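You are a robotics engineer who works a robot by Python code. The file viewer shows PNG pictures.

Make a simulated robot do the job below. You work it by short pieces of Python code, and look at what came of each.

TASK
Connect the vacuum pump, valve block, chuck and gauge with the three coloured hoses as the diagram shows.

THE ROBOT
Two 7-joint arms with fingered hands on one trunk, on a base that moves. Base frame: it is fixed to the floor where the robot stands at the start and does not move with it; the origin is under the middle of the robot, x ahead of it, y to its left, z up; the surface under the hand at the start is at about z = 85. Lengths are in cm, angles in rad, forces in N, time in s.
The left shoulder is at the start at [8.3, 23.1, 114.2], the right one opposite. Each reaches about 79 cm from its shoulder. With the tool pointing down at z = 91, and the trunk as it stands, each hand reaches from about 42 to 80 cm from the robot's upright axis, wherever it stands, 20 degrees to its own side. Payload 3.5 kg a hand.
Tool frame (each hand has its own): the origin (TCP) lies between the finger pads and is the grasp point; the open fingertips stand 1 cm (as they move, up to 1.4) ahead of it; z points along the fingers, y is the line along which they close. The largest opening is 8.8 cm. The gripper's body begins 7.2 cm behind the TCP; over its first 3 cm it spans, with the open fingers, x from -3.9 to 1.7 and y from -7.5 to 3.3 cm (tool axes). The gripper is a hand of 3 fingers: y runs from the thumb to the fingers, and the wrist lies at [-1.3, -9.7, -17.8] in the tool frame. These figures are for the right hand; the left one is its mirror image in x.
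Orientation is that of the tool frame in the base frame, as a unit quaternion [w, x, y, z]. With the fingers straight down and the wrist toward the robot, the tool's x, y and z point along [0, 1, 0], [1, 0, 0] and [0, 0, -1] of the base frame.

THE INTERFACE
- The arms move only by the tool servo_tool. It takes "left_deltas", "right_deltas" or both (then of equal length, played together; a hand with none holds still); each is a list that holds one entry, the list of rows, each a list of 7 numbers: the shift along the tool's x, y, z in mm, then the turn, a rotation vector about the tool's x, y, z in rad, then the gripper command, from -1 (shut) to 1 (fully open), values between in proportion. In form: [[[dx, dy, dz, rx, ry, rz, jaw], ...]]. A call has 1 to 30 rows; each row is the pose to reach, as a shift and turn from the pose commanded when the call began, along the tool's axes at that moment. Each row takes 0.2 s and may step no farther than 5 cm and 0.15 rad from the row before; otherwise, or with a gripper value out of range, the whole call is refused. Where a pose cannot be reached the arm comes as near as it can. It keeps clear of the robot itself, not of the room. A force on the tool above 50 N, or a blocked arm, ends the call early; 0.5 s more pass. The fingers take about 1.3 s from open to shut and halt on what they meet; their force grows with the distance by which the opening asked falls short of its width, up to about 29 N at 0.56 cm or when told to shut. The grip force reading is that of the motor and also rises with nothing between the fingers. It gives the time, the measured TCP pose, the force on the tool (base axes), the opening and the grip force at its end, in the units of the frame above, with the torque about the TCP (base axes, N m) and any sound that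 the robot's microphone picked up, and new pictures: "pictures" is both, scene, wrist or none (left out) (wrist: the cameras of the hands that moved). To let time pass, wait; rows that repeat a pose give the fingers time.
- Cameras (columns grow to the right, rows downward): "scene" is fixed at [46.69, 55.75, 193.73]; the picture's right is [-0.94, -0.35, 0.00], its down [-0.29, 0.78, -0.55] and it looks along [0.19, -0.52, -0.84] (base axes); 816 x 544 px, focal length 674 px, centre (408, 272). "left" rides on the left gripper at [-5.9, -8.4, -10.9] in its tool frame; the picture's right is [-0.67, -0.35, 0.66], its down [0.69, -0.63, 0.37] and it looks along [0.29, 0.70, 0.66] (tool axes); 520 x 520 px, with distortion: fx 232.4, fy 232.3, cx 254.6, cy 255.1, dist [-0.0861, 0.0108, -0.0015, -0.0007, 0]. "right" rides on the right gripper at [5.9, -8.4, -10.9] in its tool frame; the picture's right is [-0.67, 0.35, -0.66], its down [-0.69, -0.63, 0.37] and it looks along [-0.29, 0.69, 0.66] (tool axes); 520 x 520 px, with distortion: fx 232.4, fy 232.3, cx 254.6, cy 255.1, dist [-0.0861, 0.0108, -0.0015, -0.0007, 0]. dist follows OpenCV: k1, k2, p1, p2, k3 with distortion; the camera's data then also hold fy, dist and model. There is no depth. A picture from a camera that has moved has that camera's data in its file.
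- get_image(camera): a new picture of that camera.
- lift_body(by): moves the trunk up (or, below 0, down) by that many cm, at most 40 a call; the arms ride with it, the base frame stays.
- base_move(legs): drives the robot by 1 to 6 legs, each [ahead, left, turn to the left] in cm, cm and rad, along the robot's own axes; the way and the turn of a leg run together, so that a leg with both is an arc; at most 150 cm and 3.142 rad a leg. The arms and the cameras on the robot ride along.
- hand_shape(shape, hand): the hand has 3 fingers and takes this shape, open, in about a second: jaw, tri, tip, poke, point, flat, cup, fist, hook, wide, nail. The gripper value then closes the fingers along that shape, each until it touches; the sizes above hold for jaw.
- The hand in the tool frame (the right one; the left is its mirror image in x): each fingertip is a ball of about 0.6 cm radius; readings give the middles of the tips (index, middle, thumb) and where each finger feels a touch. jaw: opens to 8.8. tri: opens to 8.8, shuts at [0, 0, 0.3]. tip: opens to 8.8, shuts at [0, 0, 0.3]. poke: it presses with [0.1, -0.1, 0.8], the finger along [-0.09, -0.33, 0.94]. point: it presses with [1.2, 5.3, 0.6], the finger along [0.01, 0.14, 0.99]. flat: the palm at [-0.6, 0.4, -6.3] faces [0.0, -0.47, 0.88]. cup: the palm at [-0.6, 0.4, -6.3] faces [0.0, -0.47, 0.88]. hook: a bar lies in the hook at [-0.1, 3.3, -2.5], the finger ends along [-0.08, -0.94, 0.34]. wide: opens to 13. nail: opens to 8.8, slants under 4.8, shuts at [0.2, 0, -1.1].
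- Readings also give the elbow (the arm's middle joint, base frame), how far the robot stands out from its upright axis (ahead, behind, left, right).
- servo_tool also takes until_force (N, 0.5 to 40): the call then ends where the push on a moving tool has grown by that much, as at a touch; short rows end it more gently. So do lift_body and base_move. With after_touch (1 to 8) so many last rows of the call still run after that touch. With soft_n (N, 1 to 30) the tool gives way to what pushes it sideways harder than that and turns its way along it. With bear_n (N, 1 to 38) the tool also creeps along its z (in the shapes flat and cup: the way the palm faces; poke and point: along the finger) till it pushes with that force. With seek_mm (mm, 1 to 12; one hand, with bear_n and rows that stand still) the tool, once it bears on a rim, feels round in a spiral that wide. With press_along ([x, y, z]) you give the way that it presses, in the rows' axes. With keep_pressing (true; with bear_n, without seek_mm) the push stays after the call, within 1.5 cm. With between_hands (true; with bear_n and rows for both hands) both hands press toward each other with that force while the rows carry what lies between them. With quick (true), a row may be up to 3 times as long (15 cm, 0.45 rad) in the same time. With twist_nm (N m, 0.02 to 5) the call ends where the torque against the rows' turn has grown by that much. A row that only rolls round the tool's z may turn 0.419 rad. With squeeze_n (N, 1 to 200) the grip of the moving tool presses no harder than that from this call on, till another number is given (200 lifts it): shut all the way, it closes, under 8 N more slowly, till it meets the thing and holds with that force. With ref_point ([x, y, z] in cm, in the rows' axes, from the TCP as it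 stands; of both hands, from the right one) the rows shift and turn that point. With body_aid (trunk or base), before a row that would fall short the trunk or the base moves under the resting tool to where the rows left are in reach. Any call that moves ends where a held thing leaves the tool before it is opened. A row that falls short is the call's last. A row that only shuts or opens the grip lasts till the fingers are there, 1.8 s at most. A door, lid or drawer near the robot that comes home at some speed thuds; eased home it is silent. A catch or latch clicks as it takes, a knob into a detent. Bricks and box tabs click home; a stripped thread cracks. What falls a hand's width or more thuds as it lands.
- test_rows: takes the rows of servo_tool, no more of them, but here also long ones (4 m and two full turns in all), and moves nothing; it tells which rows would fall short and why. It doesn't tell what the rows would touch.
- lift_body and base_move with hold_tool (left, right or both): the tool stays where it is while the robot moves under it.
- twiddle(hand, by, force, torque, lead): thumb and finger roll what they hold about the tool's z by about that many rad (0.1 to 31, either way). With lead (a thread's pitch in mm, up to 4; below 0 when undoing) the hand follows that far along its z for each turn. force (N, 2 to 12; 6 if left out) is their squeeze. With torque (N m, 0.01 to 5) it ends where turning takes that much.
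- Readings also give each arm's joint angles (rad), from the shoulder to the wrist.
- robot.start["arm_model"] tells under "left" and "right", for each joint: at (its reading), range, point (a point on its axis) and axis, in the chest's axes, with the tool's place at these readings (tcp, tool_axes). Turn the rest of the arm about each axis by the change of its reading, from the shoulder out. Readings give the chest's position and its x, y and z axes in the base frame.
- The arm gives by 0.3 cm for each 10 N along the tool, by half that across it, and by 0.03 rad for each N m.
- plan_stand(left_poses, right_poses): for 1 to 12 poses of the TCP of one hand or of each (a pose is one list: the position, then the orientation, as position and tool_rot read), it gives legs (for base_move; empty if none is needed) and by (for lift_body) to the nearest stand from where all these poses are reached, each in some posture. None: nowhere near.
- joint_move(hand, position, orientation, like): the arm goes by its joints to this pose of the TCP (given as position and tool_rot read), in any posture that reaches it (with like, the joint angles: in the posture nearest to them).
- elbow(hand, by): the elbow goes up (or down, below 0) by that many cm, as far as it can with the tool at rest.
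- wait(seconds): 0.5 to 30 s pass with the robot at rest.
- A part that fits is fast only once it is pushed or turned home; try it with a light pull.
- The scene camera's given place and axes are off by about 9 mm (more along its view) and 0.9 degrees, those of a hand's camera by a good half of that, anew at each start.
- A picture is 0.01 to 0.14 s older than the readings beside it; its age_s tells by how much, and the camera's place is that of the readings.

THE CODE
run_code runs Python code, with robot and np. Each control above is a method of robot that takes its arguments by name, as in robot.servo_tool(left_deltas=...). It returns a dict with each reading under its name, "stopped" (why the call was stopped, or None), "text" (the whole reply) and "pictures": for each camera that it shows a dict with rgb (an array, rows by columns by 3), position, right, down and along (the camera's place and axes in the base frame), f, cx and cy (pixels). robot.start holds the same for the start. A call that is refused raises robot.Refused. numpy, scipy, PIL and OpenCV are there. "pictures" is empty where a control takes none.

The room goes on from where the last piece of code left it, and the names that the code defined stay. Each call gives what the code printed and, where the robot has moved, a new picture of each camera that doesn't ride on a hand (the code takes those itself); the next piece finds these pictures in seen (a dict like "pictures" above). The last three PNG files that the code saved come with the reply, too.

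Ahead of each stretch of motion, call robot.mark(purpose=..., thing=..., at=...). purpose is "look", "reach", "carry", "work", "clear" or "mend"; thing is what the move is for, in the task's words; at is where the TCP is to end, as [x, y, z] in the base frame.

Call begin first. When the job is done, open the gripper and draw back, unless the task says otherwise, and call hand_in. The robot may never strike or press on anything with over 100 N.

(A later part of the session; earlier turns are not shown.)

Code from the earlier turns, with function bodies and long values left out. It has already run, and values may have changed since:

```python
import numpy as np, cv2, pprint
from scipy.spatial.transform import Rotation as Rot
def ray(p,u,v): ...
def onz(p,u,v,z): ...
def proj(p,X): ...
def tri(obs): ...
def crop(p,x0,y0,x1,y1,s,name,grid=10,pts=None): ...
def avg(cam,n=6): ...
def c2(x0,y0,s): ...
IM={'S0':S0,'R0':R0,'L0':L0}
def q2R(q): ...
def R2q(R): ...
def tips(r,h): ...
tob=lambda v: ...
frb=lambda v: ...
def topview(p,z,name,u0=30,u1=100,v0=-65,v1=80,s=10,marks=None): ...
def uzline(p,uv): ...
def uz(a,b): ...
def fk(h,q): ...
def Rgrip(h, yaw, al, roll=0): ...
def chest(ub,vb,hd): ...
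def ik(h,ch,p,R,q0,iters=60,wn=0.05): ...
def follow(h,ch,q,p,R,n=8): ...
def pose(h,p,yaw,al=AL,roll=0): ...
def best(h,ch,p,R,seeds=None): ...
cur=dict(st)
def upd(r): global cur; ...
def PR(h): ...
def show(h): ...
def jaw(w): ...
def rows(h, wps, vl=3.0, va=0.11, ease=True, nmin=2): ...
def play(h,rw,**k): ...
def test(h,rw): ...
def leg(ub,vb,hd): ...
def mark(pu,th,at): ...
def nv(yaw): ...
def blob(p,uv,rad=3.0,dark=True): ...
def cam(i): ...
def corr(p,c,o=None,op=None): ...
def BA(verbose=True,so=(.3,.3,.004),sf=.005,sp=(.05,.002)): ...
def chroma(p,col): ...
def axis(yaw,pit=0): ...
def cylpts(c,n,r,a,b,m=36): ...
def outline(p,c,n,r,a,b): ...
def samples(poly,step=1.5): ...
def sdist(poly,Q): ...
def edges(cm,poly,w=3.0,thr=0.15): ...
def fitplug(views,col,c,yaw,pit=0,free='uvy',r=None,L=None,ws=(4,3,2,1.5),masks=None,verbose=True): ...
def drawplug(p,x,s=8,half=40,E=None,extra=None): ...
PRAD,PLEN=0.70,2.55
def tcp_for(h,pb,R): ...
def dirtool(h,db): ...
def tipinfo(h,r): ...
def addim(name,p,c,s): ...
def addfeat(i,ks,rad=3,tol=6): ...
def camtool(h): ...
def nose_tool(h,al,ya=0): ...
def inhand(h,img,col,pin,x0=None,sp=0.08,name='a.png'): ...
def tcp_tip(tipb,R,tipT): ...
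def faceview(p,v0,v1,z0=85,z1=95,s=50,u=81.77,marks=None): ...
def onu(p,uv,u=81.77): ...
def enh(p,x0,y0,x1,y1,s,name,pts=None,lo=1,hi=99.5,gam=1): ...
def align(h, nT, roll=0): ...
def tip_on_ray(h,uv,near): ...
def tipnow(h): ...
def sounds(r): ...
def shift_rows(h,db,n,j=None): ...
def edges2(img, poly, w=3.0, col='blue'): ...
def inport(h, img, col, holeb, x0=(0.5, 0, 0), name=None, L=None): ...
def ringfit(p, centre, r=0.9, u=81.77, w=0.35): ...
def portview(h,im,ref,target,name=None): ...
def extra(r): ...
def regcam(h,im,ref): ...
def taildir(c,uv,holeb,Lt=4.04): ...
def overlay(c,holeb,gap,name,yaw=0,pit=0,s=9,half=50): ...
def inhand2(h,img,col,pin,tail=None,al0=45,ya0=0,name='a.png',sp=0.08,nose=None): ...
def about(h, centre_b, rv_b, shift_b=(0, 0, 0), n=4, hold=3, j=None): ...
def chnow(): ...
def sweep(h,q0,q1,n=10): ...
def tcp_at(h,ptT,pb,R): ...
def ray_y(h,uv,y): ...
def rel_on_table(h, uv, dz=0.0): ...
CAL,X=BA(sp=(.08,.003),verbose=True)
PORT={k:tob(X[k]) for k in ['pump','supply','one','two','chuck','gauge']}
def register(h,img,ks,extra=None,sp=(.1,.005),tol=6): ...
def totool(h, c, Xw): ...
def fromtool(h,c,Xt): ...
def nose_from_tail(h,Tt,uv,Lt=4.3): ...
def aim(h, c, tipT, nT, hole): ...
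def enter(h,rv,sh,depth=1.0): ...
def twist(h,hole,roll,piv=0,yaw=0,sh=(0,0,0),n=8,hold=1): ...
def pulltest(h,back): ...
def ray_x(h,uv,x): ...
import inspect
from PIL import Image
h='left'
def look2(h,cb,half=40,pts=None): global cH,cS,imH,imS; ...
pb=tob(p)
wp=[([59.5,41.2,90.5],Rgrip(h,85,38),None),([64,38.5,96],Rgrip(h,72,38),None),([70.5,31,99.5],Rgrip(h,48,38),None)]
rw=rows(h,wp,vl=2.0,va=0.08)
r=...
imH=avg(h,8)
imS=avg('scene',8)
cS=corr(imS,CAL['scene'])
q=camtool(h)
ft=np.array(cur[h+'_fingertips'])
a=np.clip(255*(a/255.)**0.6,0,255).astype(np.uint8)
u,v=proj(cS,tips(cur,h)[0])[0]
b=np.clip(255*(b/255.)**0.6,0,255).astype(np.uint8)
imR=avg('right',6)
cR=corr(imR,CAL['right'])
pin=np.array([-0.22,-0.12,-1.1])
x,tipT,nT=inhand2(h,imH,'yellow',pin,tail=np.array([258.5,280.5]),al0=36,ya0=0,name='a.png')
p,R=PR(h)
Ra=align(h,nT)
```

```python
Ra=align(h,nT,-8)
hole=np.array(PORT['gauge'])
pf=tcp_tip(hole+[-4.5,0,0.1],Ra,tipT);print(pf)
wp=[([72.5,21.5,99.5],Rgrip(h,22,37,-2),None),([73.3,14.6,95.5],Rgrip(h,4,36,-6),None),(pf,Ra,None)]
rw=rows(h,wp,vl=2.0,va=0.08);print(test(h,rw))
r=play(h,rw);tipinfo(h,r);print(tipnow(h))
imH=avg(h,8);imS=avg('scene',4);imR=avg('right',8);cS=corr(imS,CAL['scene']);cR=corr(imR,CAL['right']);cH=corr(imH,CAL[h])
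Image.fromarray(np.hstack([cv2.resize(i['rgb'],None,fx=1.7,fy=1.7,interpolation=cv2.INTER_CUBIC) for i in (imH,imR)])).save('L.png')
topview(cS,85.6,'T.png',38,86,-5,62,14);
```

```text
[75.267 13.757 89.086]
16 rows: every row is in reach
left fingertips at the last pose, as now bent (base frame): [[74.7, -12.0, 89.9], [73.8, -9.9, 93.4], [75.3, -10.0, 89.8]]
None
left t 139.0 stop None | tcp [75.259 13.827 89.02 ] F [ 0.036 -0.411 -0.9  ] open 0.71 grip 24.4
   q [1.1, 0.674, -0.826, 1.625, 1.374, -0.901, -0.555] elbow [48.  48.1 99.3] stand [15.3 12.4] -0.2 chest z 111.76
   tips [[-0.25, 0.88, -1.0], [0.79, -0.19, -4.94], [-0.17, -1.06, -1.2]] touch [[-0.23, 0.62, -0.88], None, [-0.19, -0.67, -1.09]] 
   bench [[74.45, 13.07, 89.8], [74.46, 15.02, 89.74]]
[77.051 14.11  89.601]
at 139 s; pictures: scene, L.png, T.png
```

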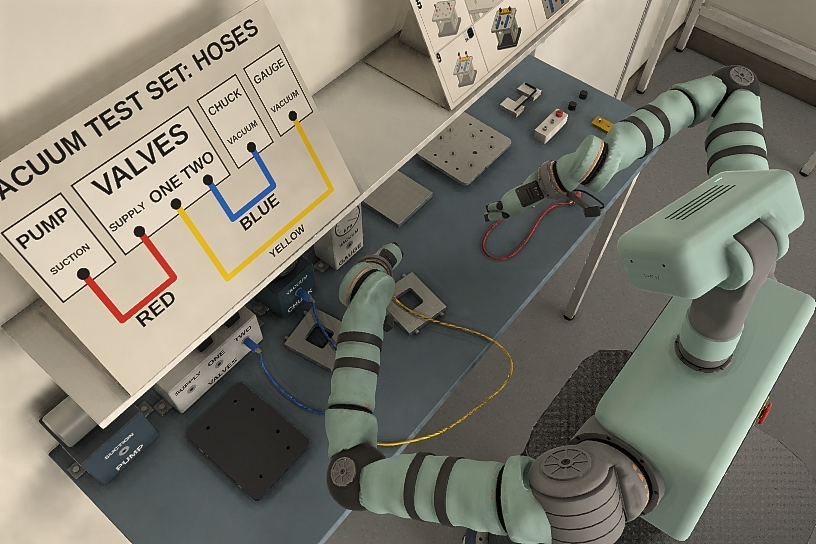

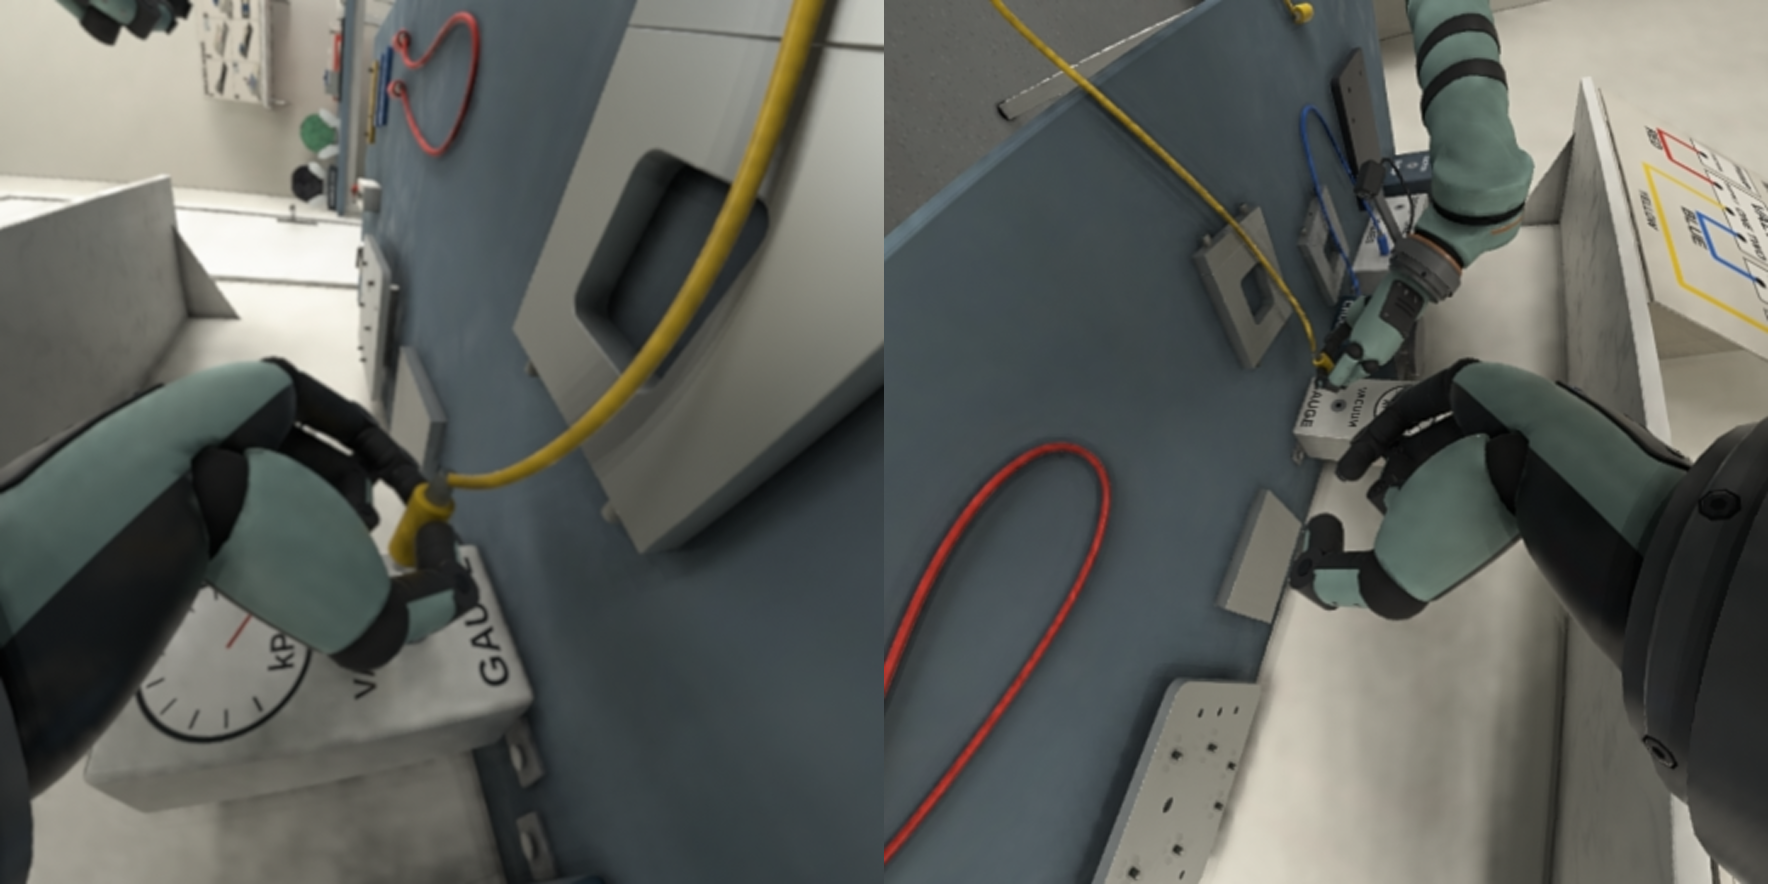

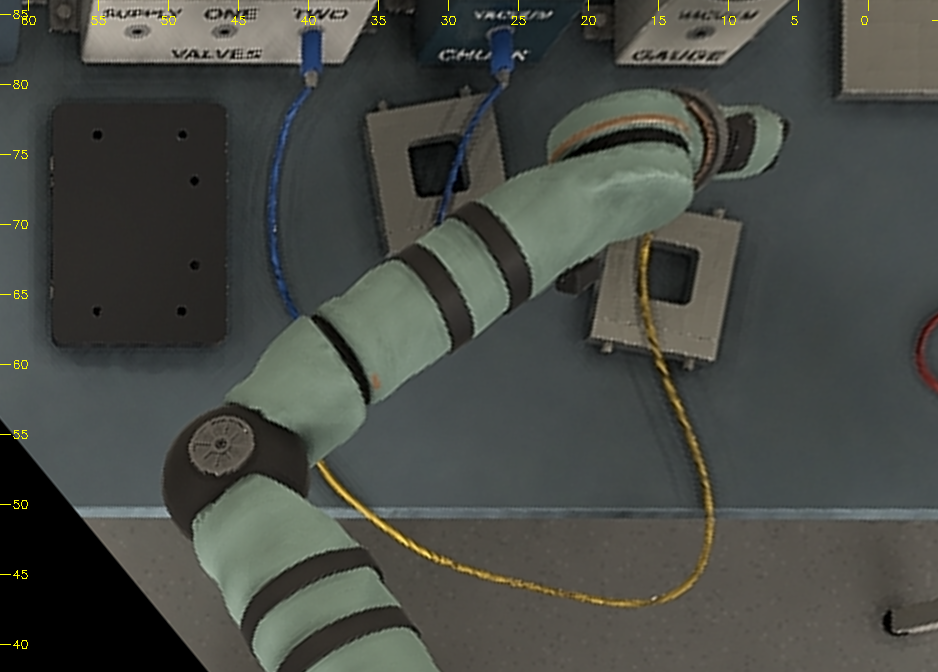

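```python
ft=np.array(cur[h+'_fingertips']);pin=(ft[0]+ft[2])/2
x,tipT,nT=inhand2(h,imH,'yellow',pin,tail=np.array([258.0,281.5]),al0=34,ya0=0,name='a.png')
p,R=PR(h);t=np.linspace(0,6.28,16)
ring=frb(hole+0.9*np.c_[0*t,np.cos(t),np.sin(t)])
P=np.array([p+R@tipT,p+R@(tipT-4.3*nT),frb(hole)])
print(proj(cH,P),proj(cR,P),proj(cS,P))
a=crop(cH,205,275,305,375,9,None,pts=proj(cH,np.vstack([P,ring])));a=np.clip(255*(a/255.)**0.7,0,255).astype(np.uint8)
b=crop(cR,235,195,295,255,15,None,pts=proj(cR,np.vstack([P,tips(cur,h)])));b=np.clip(255*(b/255.)**0.7,0,255).astype(np.uint8)
Image.fromarray(np.hstack([a,b])).save('V.png')
print(X.keys())
```

```text
centre [ 0.064 -0.091 -0.903] tilt 32.0 yaw 5.7 pinch behind centre 0.33 nose tip [1.874 0.121 0.228] n 32 med 0.3
[[240.66  325.314]
 [259.641 280.092]
 [238.822 365.907]] [[262.641 224.835]
 [254.38  205.45 ]
 [267.67  239.016]] [[368.294 255.253]
 [383.804 270.028]
 [349.054 244.452]]
dict_keys(['pump', 'supply', 'one', 'two', 'chuck', 'gauge', 'v_bl', 'v_br', 'v_tr', 'g_bl', 'g_br', 'bp1', 'bp2', 'bp3', 'f2a', 'f2b', 'f2c', 'f2d', 'f1a', 'f1b', 'f1c', 'f1d', 'gp_big', 'gp1', 'gp2', 'gp3', 'gp4', 'gp5', 'gp6', 'gp7', 'bb1', 'bb2', 'yb1', 'yb2', 'blueA', 'blueB', 'redA', 'redB', 'yelA', 'yelB', 'd_gauge', 'd_yc', 'd_corner', 'c_corner', 'c_9', 'd_chuck', 'd_sup', 'bp4'])
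at 139 s; pictures: a.png, V.png
```

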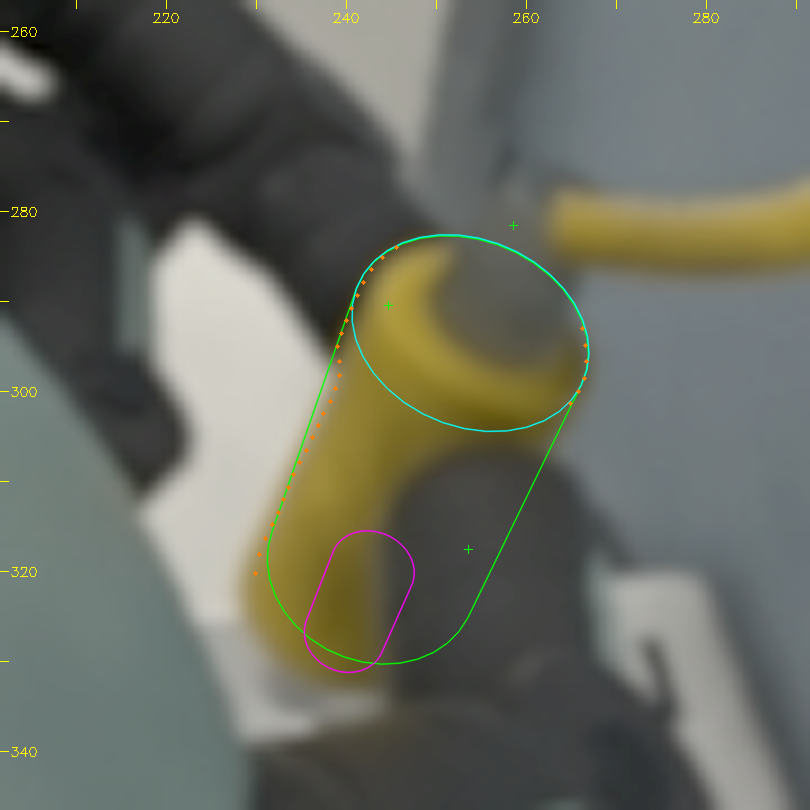

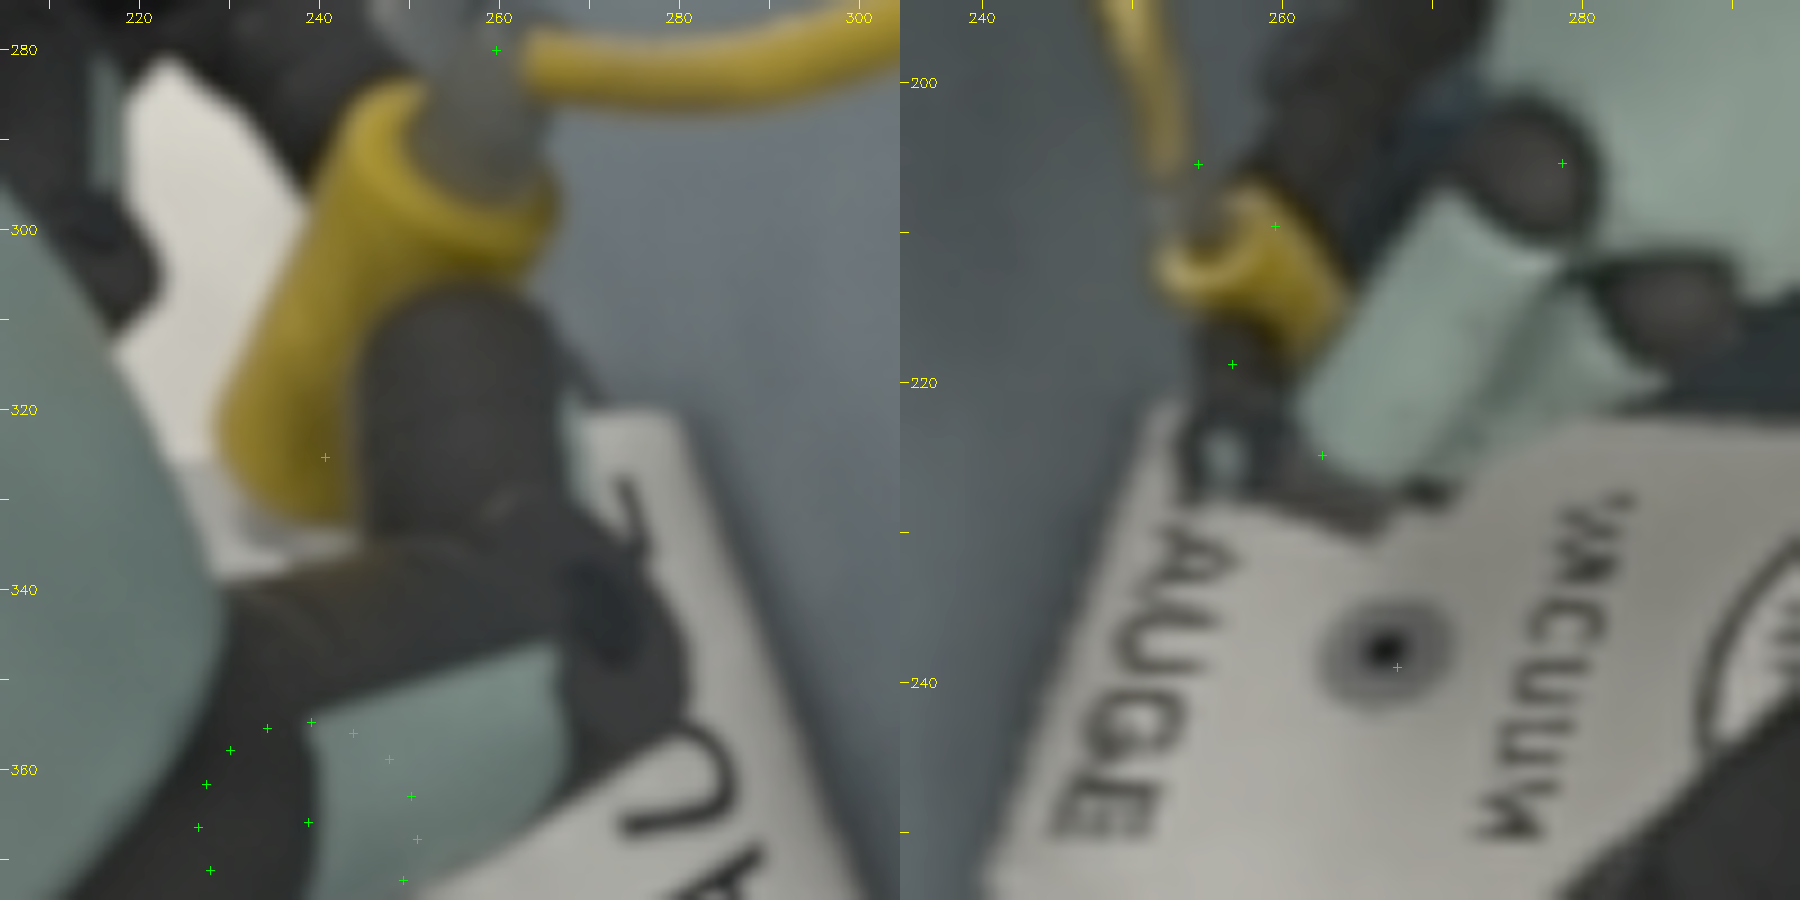

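```python
print(IM.keys())
def faceimg(c,u,v0,v1,z0,z1,s):
    Z,V=np.meshgrid(np.arange(z1,z0,-1/s),np.arange(v1,v0,-1/s),indexing='ij')
    uv=proj(c,frb(np.c_[np.full(Z.size,u),V.ravel(),Z.ravel()])).astype(np.float32)
    return cv2.remap(c['rgb'],uv[:,0].reshape(Z.shape),uv[:,1].reshape(Z.shape),cv2.INTER_CUBIC)
fs=[]
for c in (cH,cR,cS):
    im=faceimg(c,81.6,8.5,19.5,84.5,102,50).copy()
    im=np.clip(im.astype(float)*255/np.percentile(im,98),0,255).astype(np.uint8)
    for v in range(9,20): cv2.line(im,(int((19.5-v)*50),0),(int((19.5-v)*50),875),(0,255,0) if v==14 else (120,160,0),1)
    for z in range(85,102): cv2.line(im,(0,int((102-z)*50)),(550,int((102-z)*50)),(0,255,0) if z==90 else (120,160,0),1)
    fs.append(im)
Image.fromarray(np.hstack(fs)).save('V.png')
q=camtool(h);q['rgb']=imH['rgb']
a=crop(q,215,260,295,345,12,None);a=np.clip((a.astype(float)-30)*255/140,0,255).astype(np.uint8);Image.fromarray(a).save('a.png')
```

```text
dict_keys(['S0', 'R0', 'L0', 'L1', 'R1', 'L2', 'L3', 'L12', 'R3', 'R8', 'L30', 'L13', 'L18', 'R16'])
at 139 s; pictures: V.png, a.png
```

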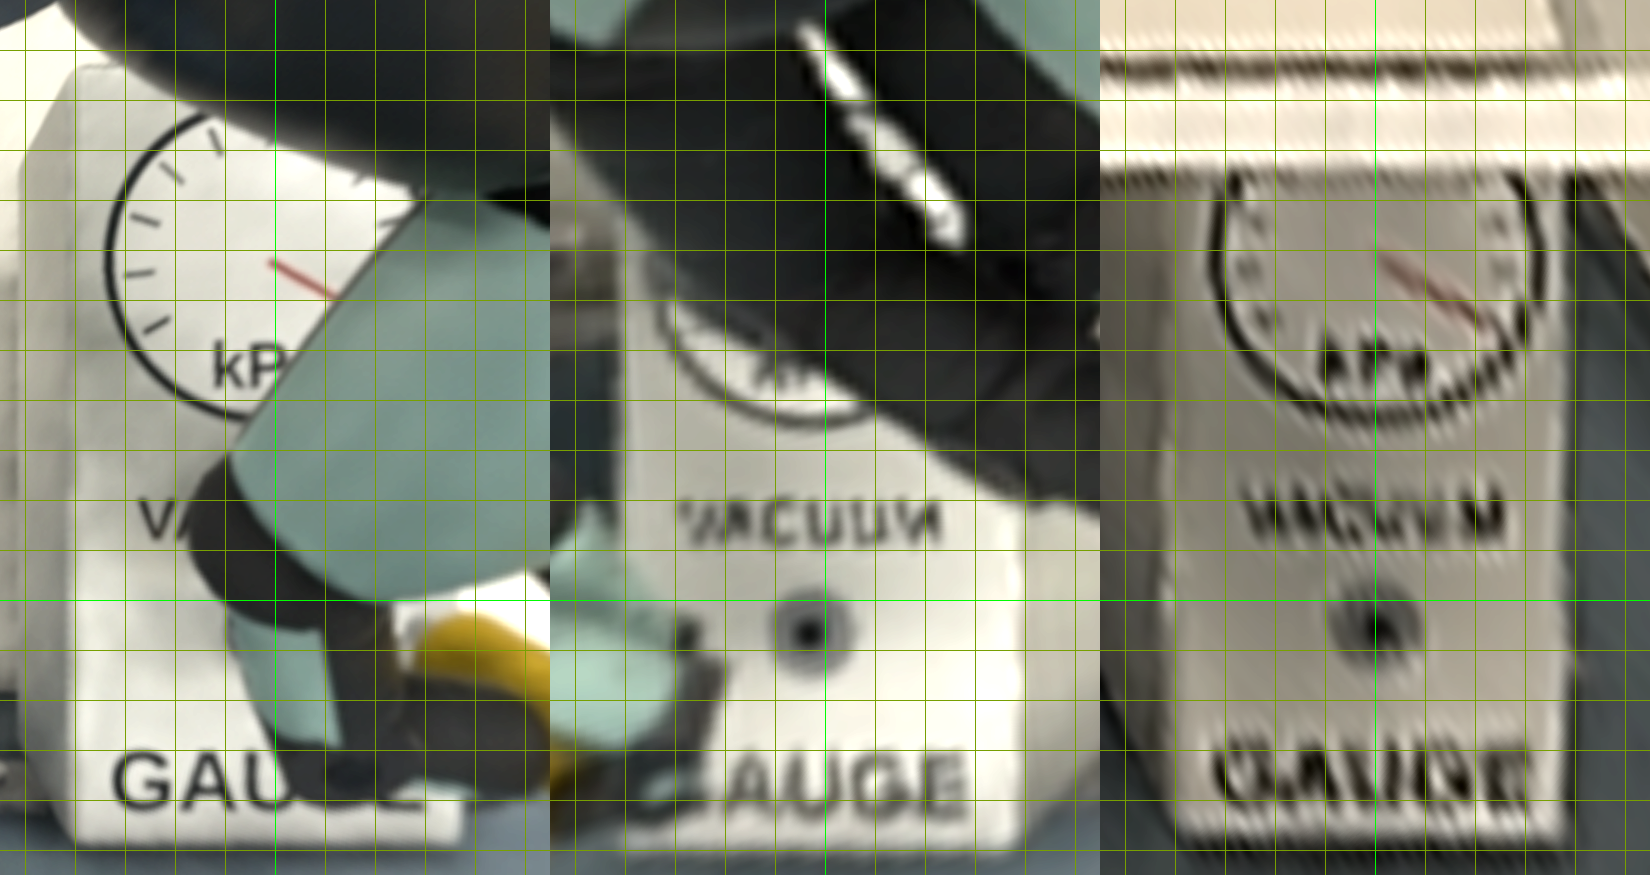

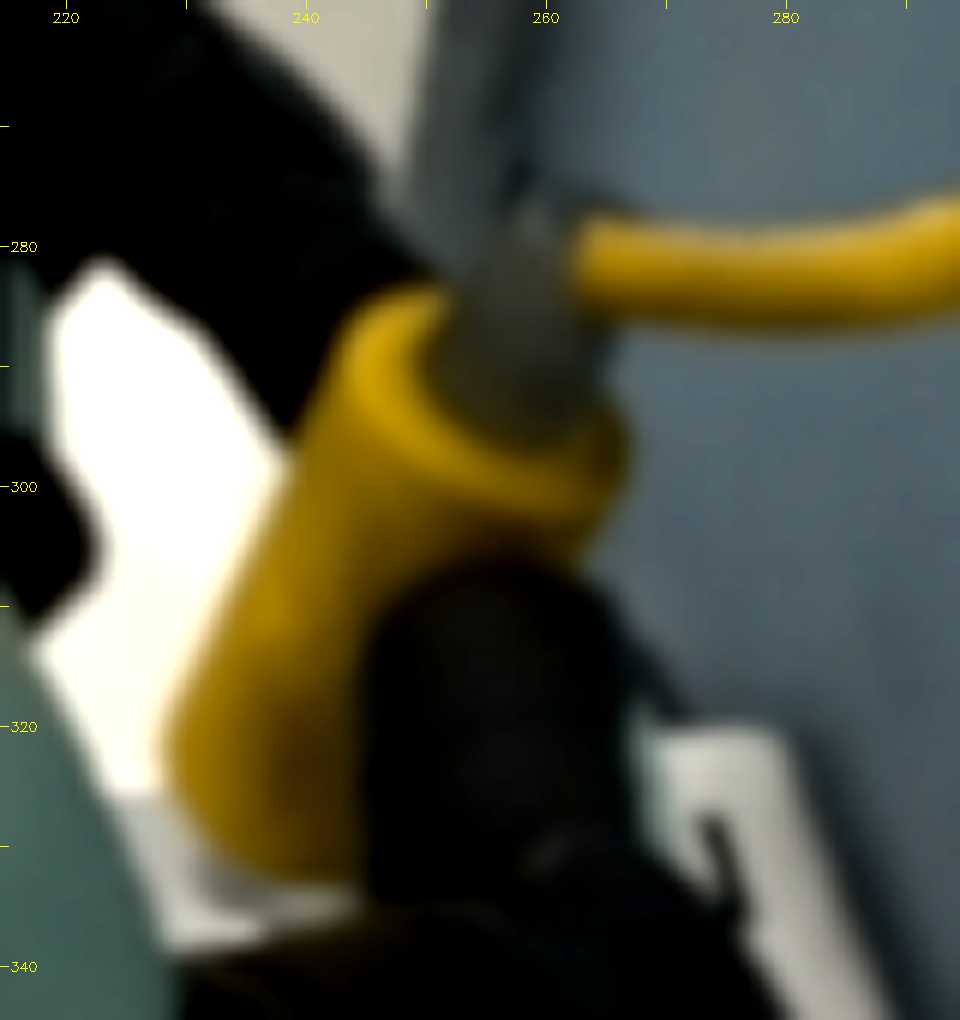

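```python
x,tipT,nT=inhand2(h,imH,'yellow',pin+[0.1,0,0.08],tail=np.array([261.0,280.0]),al0=27,ya0=0,name='a.png',nose=np.array([236.,330.5]))
p,R=PR(h)
P=np.array([p+R@tipT,p+R@(tipT-4.3*nT),p+R@(tipT-3.42*nT)])
cR2=dict(cR);o=ringfit(cR,hole,u=81.6);print(o);cR2['position']=cR['position']-frb([0,o[0]-14.11,o[1]-89.42])
print(proj(cR2,P))
b=crop(cR2,240,195,280,235,20,None,pts=proj(cR2,np.vstack([P,tips(cur,h)])));b=np.clip(255*(b/255.)**0.7,0,255).astype(np.uint8)
po=(outline(cR2,p+R@x[:3],R@nT,PRAD,-PLEN/2,PLEN/2)-[240,195]+.5)*20;cv2.polylines(b,[(po*16).astype(np.int32)],True,(0,255,0),1,cv2.LINE_AA,4)
Image.fromarray(b).save('V.png')
```

```text
centre [ 0.147 -0.11  -0.897] tilt 25.6 yaw 0.9 pinch behind centre 0.28 nose tip [ 2.082 -0.076  0.029] n 42 med 0.5
[14.276 89.334  0.889]
[[264.238 223.251]
 [253.004 205.905]
 [255.451 209.678]]
at 139 s; pictures: a.png, V.png
```

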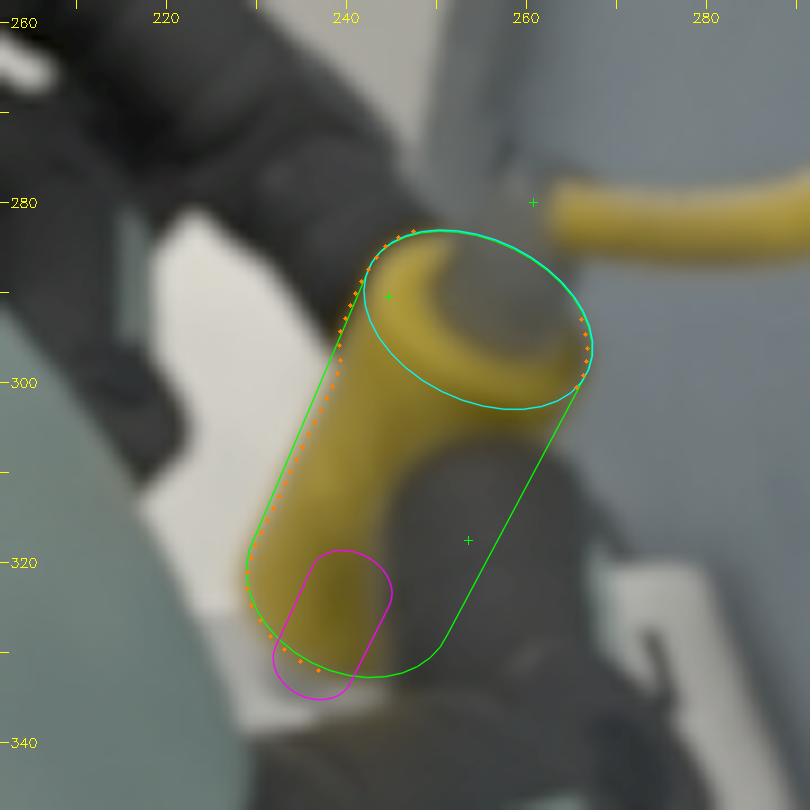

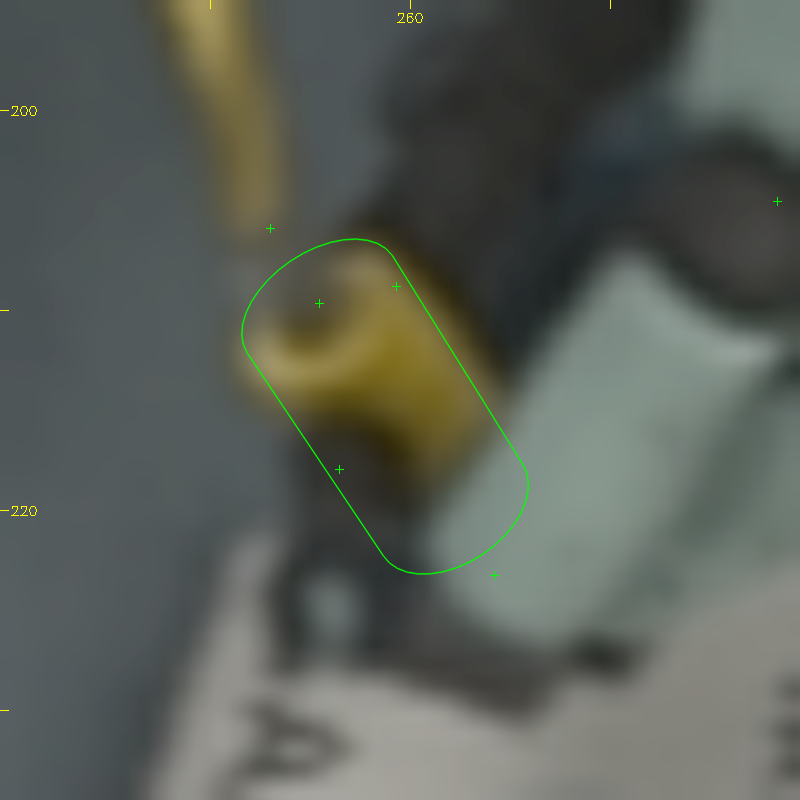

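```python
holeL=np.array([81.6,14.11,89.42])
rv,sh=aim(h,cH,tipT,nT,holeL)
rv=rv*0.8
p,R=PR(h);C=p+R@tipT;Q=Rot.from_rotvec(frb(np.radians(rv))).as_matrix();R2=Q@R;p2=tob(C+Q@(p-C))
rw=rows(h,[(p2+sh-[0.85,0,0],R2,None)],vl=1.0,va=0.05)
r=play(h,rw,until_force=4);tipinfo(h,r);print(tipnow(h))
def gridface(cs,v0,v1,z0,z1,vc,zc,u=81.6,s=50,name='V.png'):
    fs=[]
    for c in cs:
        im=faceimg(c,u,v0,v1,z0,z1,s).copy()
        im=np.clip(im.astype(float)*255/np.percentile(im,98),0,255).astype(np.uint8)
        for v in range(int(np.ceil(v0)),int(v1)+1): cv2.line(im,(int((v1-v)*s),0),(int((v1-v)*s),im.shape[0]),(0,255,0) if v==vc else (120,160,0),1)
        for z in range(int(np.ceil(z0)),int(z1)+1): cv2.line(im,(0,int((z1-z)*s)),(im.shape[1],int((z1-z)*s)),(0,255,0) if z==zc else (120,160,0),1)
        fs.append(im)
    Image.fromarray(np.hstack(fs)).save(name)
cHprev=cH
imH=avg(h,8);imR=avg('right',8);cR=corr(imR,CAL['right']);cH=corr(imH,CAL[h])
gridface([cHprev,cH,cR],8.5,19.5,84.5,102,14,90)
ft=np.array(cur[h+'_fingertips']);pin=(ft[0]+ft[2])/2
x,tipT,nT=inhand2(h,imH,'yellow',pin+[0.1,0,0.08],tail=np.array([261.0,280.0]),al0=25,ya0=0,name='a.png')
```

```text
turn [-0.  10.1  1.2] to hole [ 4.55  0.03 -0.83]
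left t 141.6 stop None | tcp [78.883 13.844 88.45 ] F [ 0.447 -0.374 -0.6  ] open 0.76 grip 24.1
   q [1.206, 0.593, -0.826, 1.34, 1.634, -0.981, -0.695] elbow [ 50.2  44.8 100.7] stand [15.3 12.4] -0.2 chest z 111.76
   tips [[-0.31, 0.89, -1.09], [0.77, -0.16, -4.98], [-0.17, -1.06, -1.2]] touch [[-0.24, 0.64, -0.99], None, [-0.16, -0.81, -1.03]] 
   bench [[78.11, 13.07, 89.39], [78.17, 15.03, 89.28]]
[80.743 14.059 89.362]
centre [ 0.175 -0.119 -0.9  ] tilt 23.9 yaw -0.6 pinch behind centre 0.36 nose tip [ 2.136 -0.143 -0.03 ] n 44 med 0.31
at 142 s; pictures: scene, V.png, a.png
```

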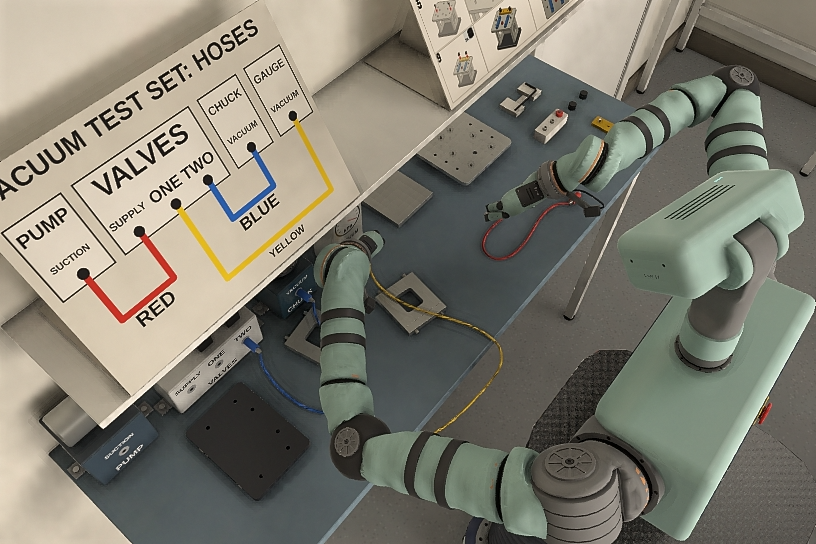

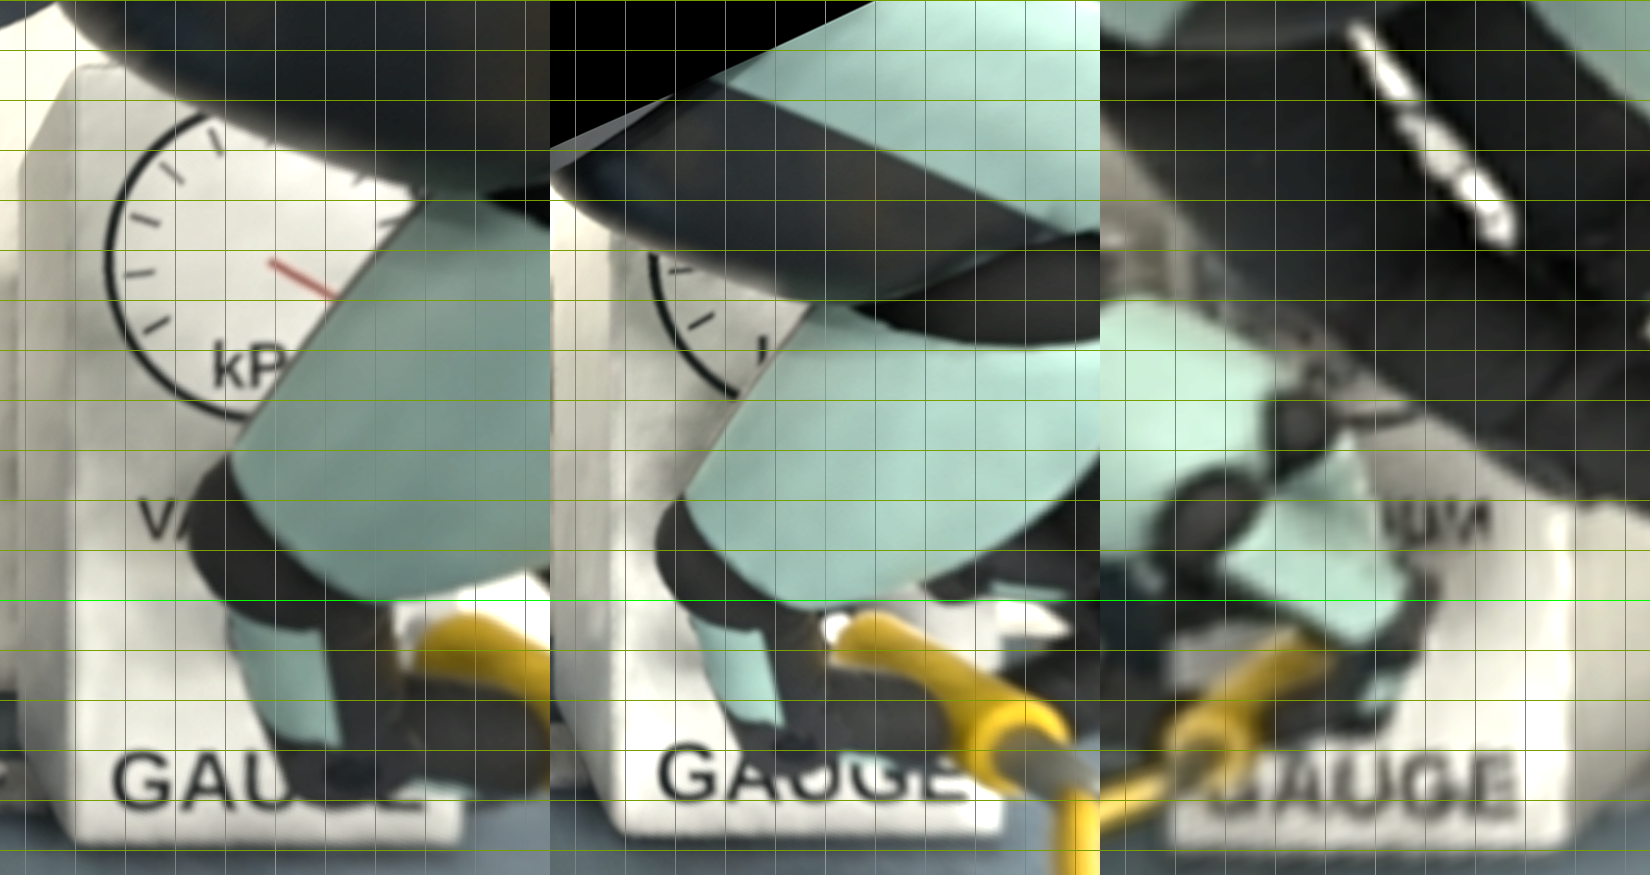

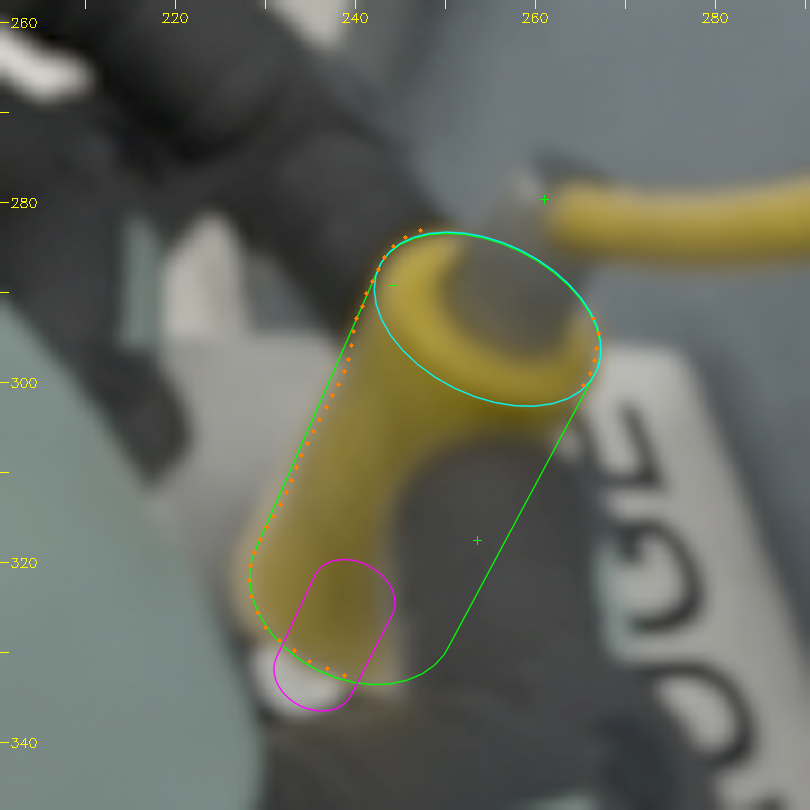

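```python
x,tipT,nT=inhand2(h,imH,'yellow',pin+[0.1,0,0.08],tail=np.array([261.5,280.0]),al0=22,ya0=0,name='a.png',nose=np.array([234.3,332.0]))
holeL=np.array([81.6,14.21,89.54])
rv,sh=aim(h,cH,tipT,nT,holeL)
rv[1]*=0.4
r=enter(h,rv,sh)
imH=avg(h,6);cH=corr(imH,CAL[h])
overlay(cH,holeL,0.6,'a.png');
gridface([cHprev,cH],8.5,19.5,84.5,102,14,90)
```

```text
centre [ 0.179 -0.105 -0.898] tilt 23.2 yaw -0.3 pinch behind centre 0.36 nose tip [ 2.151 -0.116 -0.053] n 44 med 0.35
   turn [ 0.   4.2 -1.2] to hole [ 0.67  0.   -0.07]
left t 143.4 stop stopped in row 7 (left hand): the force on the tool changed by as much as was asked; the commanded pose now lies on the row's line, as far along as the tool got | tcp [79.811 13.731 88.48 ] F [ 1.16  -1.821 -0.8  ] open 0.82 grip 23.6
   q [1.232, 0.562, -0.81, 1.244, 1.719, -1.021, -0.771] elbow [ 50.9  43.8 101. ] stand [15.3 12.4] -0.2 chest z 111.76
   tips [[-0.31, 0.89, -1.09], [0.77, -0.16, -4.98], [-0.17, -1.06, -1.2]] touch [[-0.08, 0.49, -0.88], None, [-0.26, -0.81, -1.03]] 
   bench [[79.05, 12.98, 89.45], [79.15, 14.93, 89.33]]
   tip [81.729 13.965 89.431] None
at 143 s; pictures: scene, a.png, V.png
```

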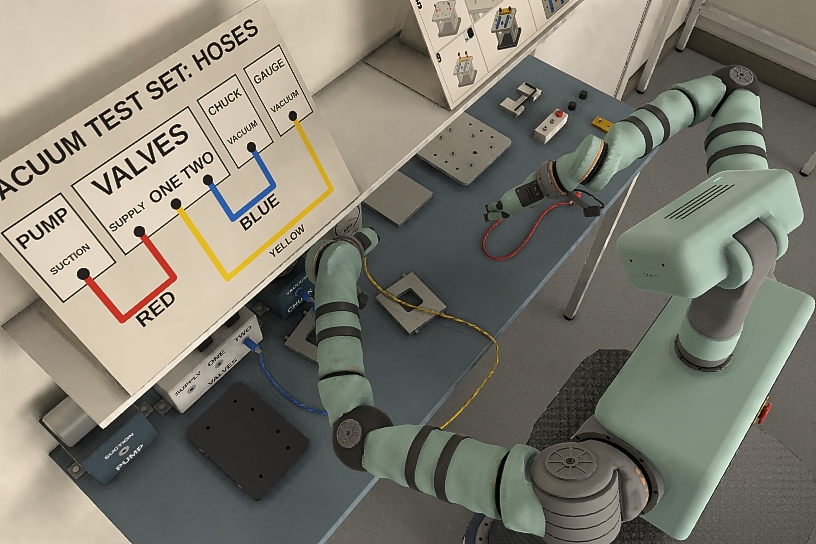

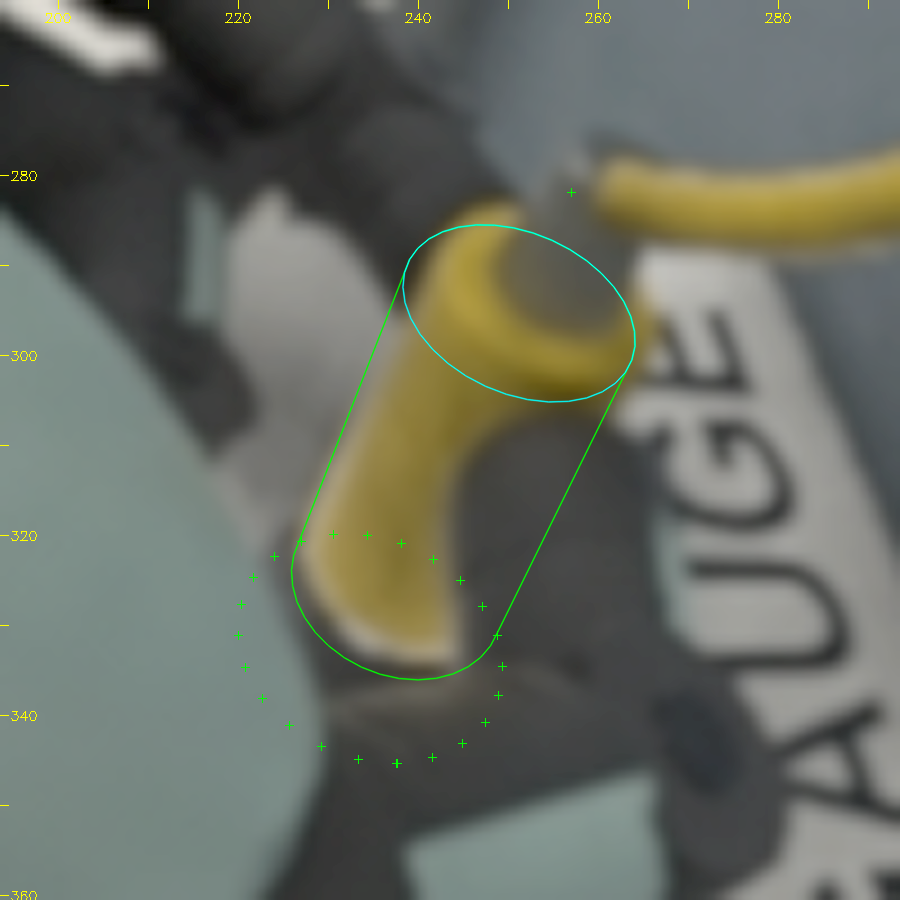

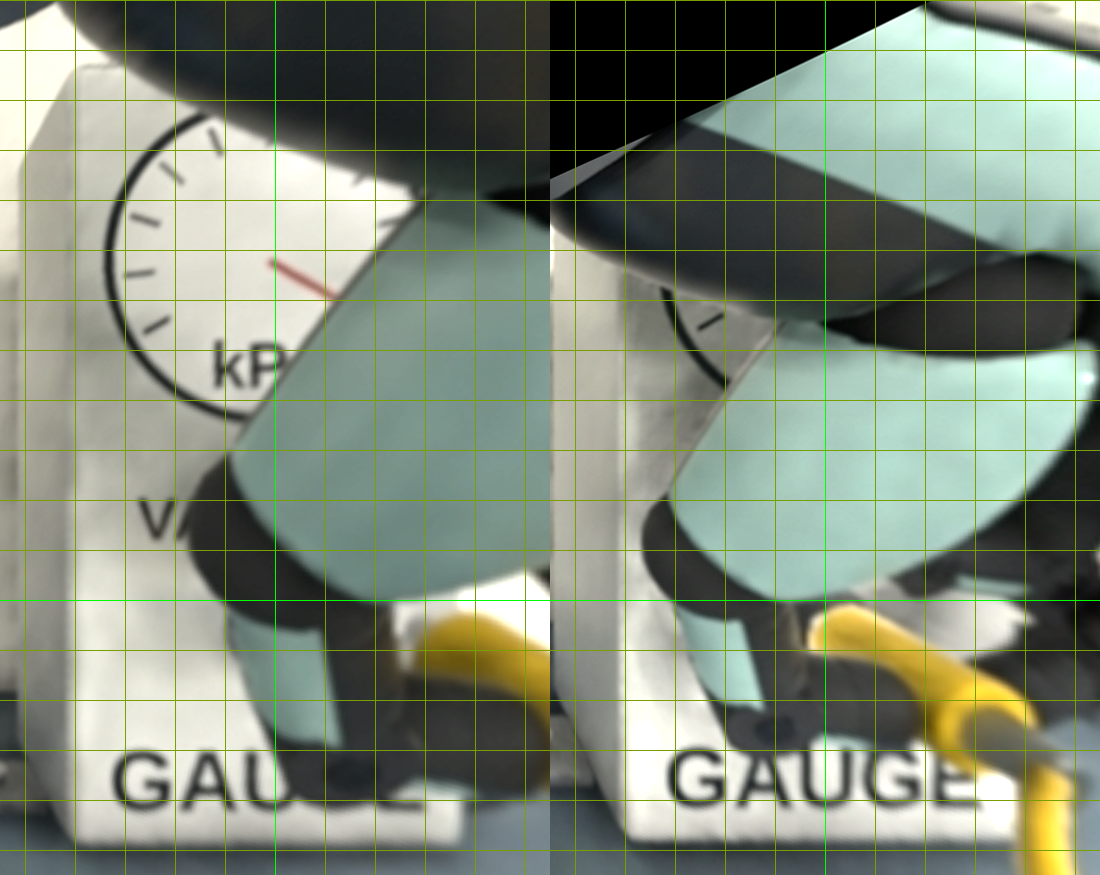

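```python
holeL=np.array([81.6,14.03,89.46])
overlay(cH,holeL,0.6,'a.png');
mark('work','yellow hose',tob(PR(h)[0])+[0.6,0,0])
hp=tipnow(h);hp[0]=81.6
rw=twist(h,hp,26,piv=8,yaw=-2)
p,R=PR(h);R2=R@Rot.from_rotvec(rw[-1][3:6]).as_matrix();print('tilt now',np.degrees(np.arcsin(tob(R[:,2])[0])),'end',np.degrees(np.arcsin(tob(R2[:,2])[0])))
print(test(h,rw))
```

```text
end wrist [ 71.7  19.  106.5] camera [69.4 20.9 96.9]
tilt now 25.541309237631467 end 33.21688683773985
9 rows: every row is in reach
left fingertips at the last pose, as now bent (base frame): [[79.0, -13.2, 89.0], [77.8, -12.9, 93.0], [79.7, -11.5, 89.8]]
None
at 143 s; pictures: scene, a.png
```

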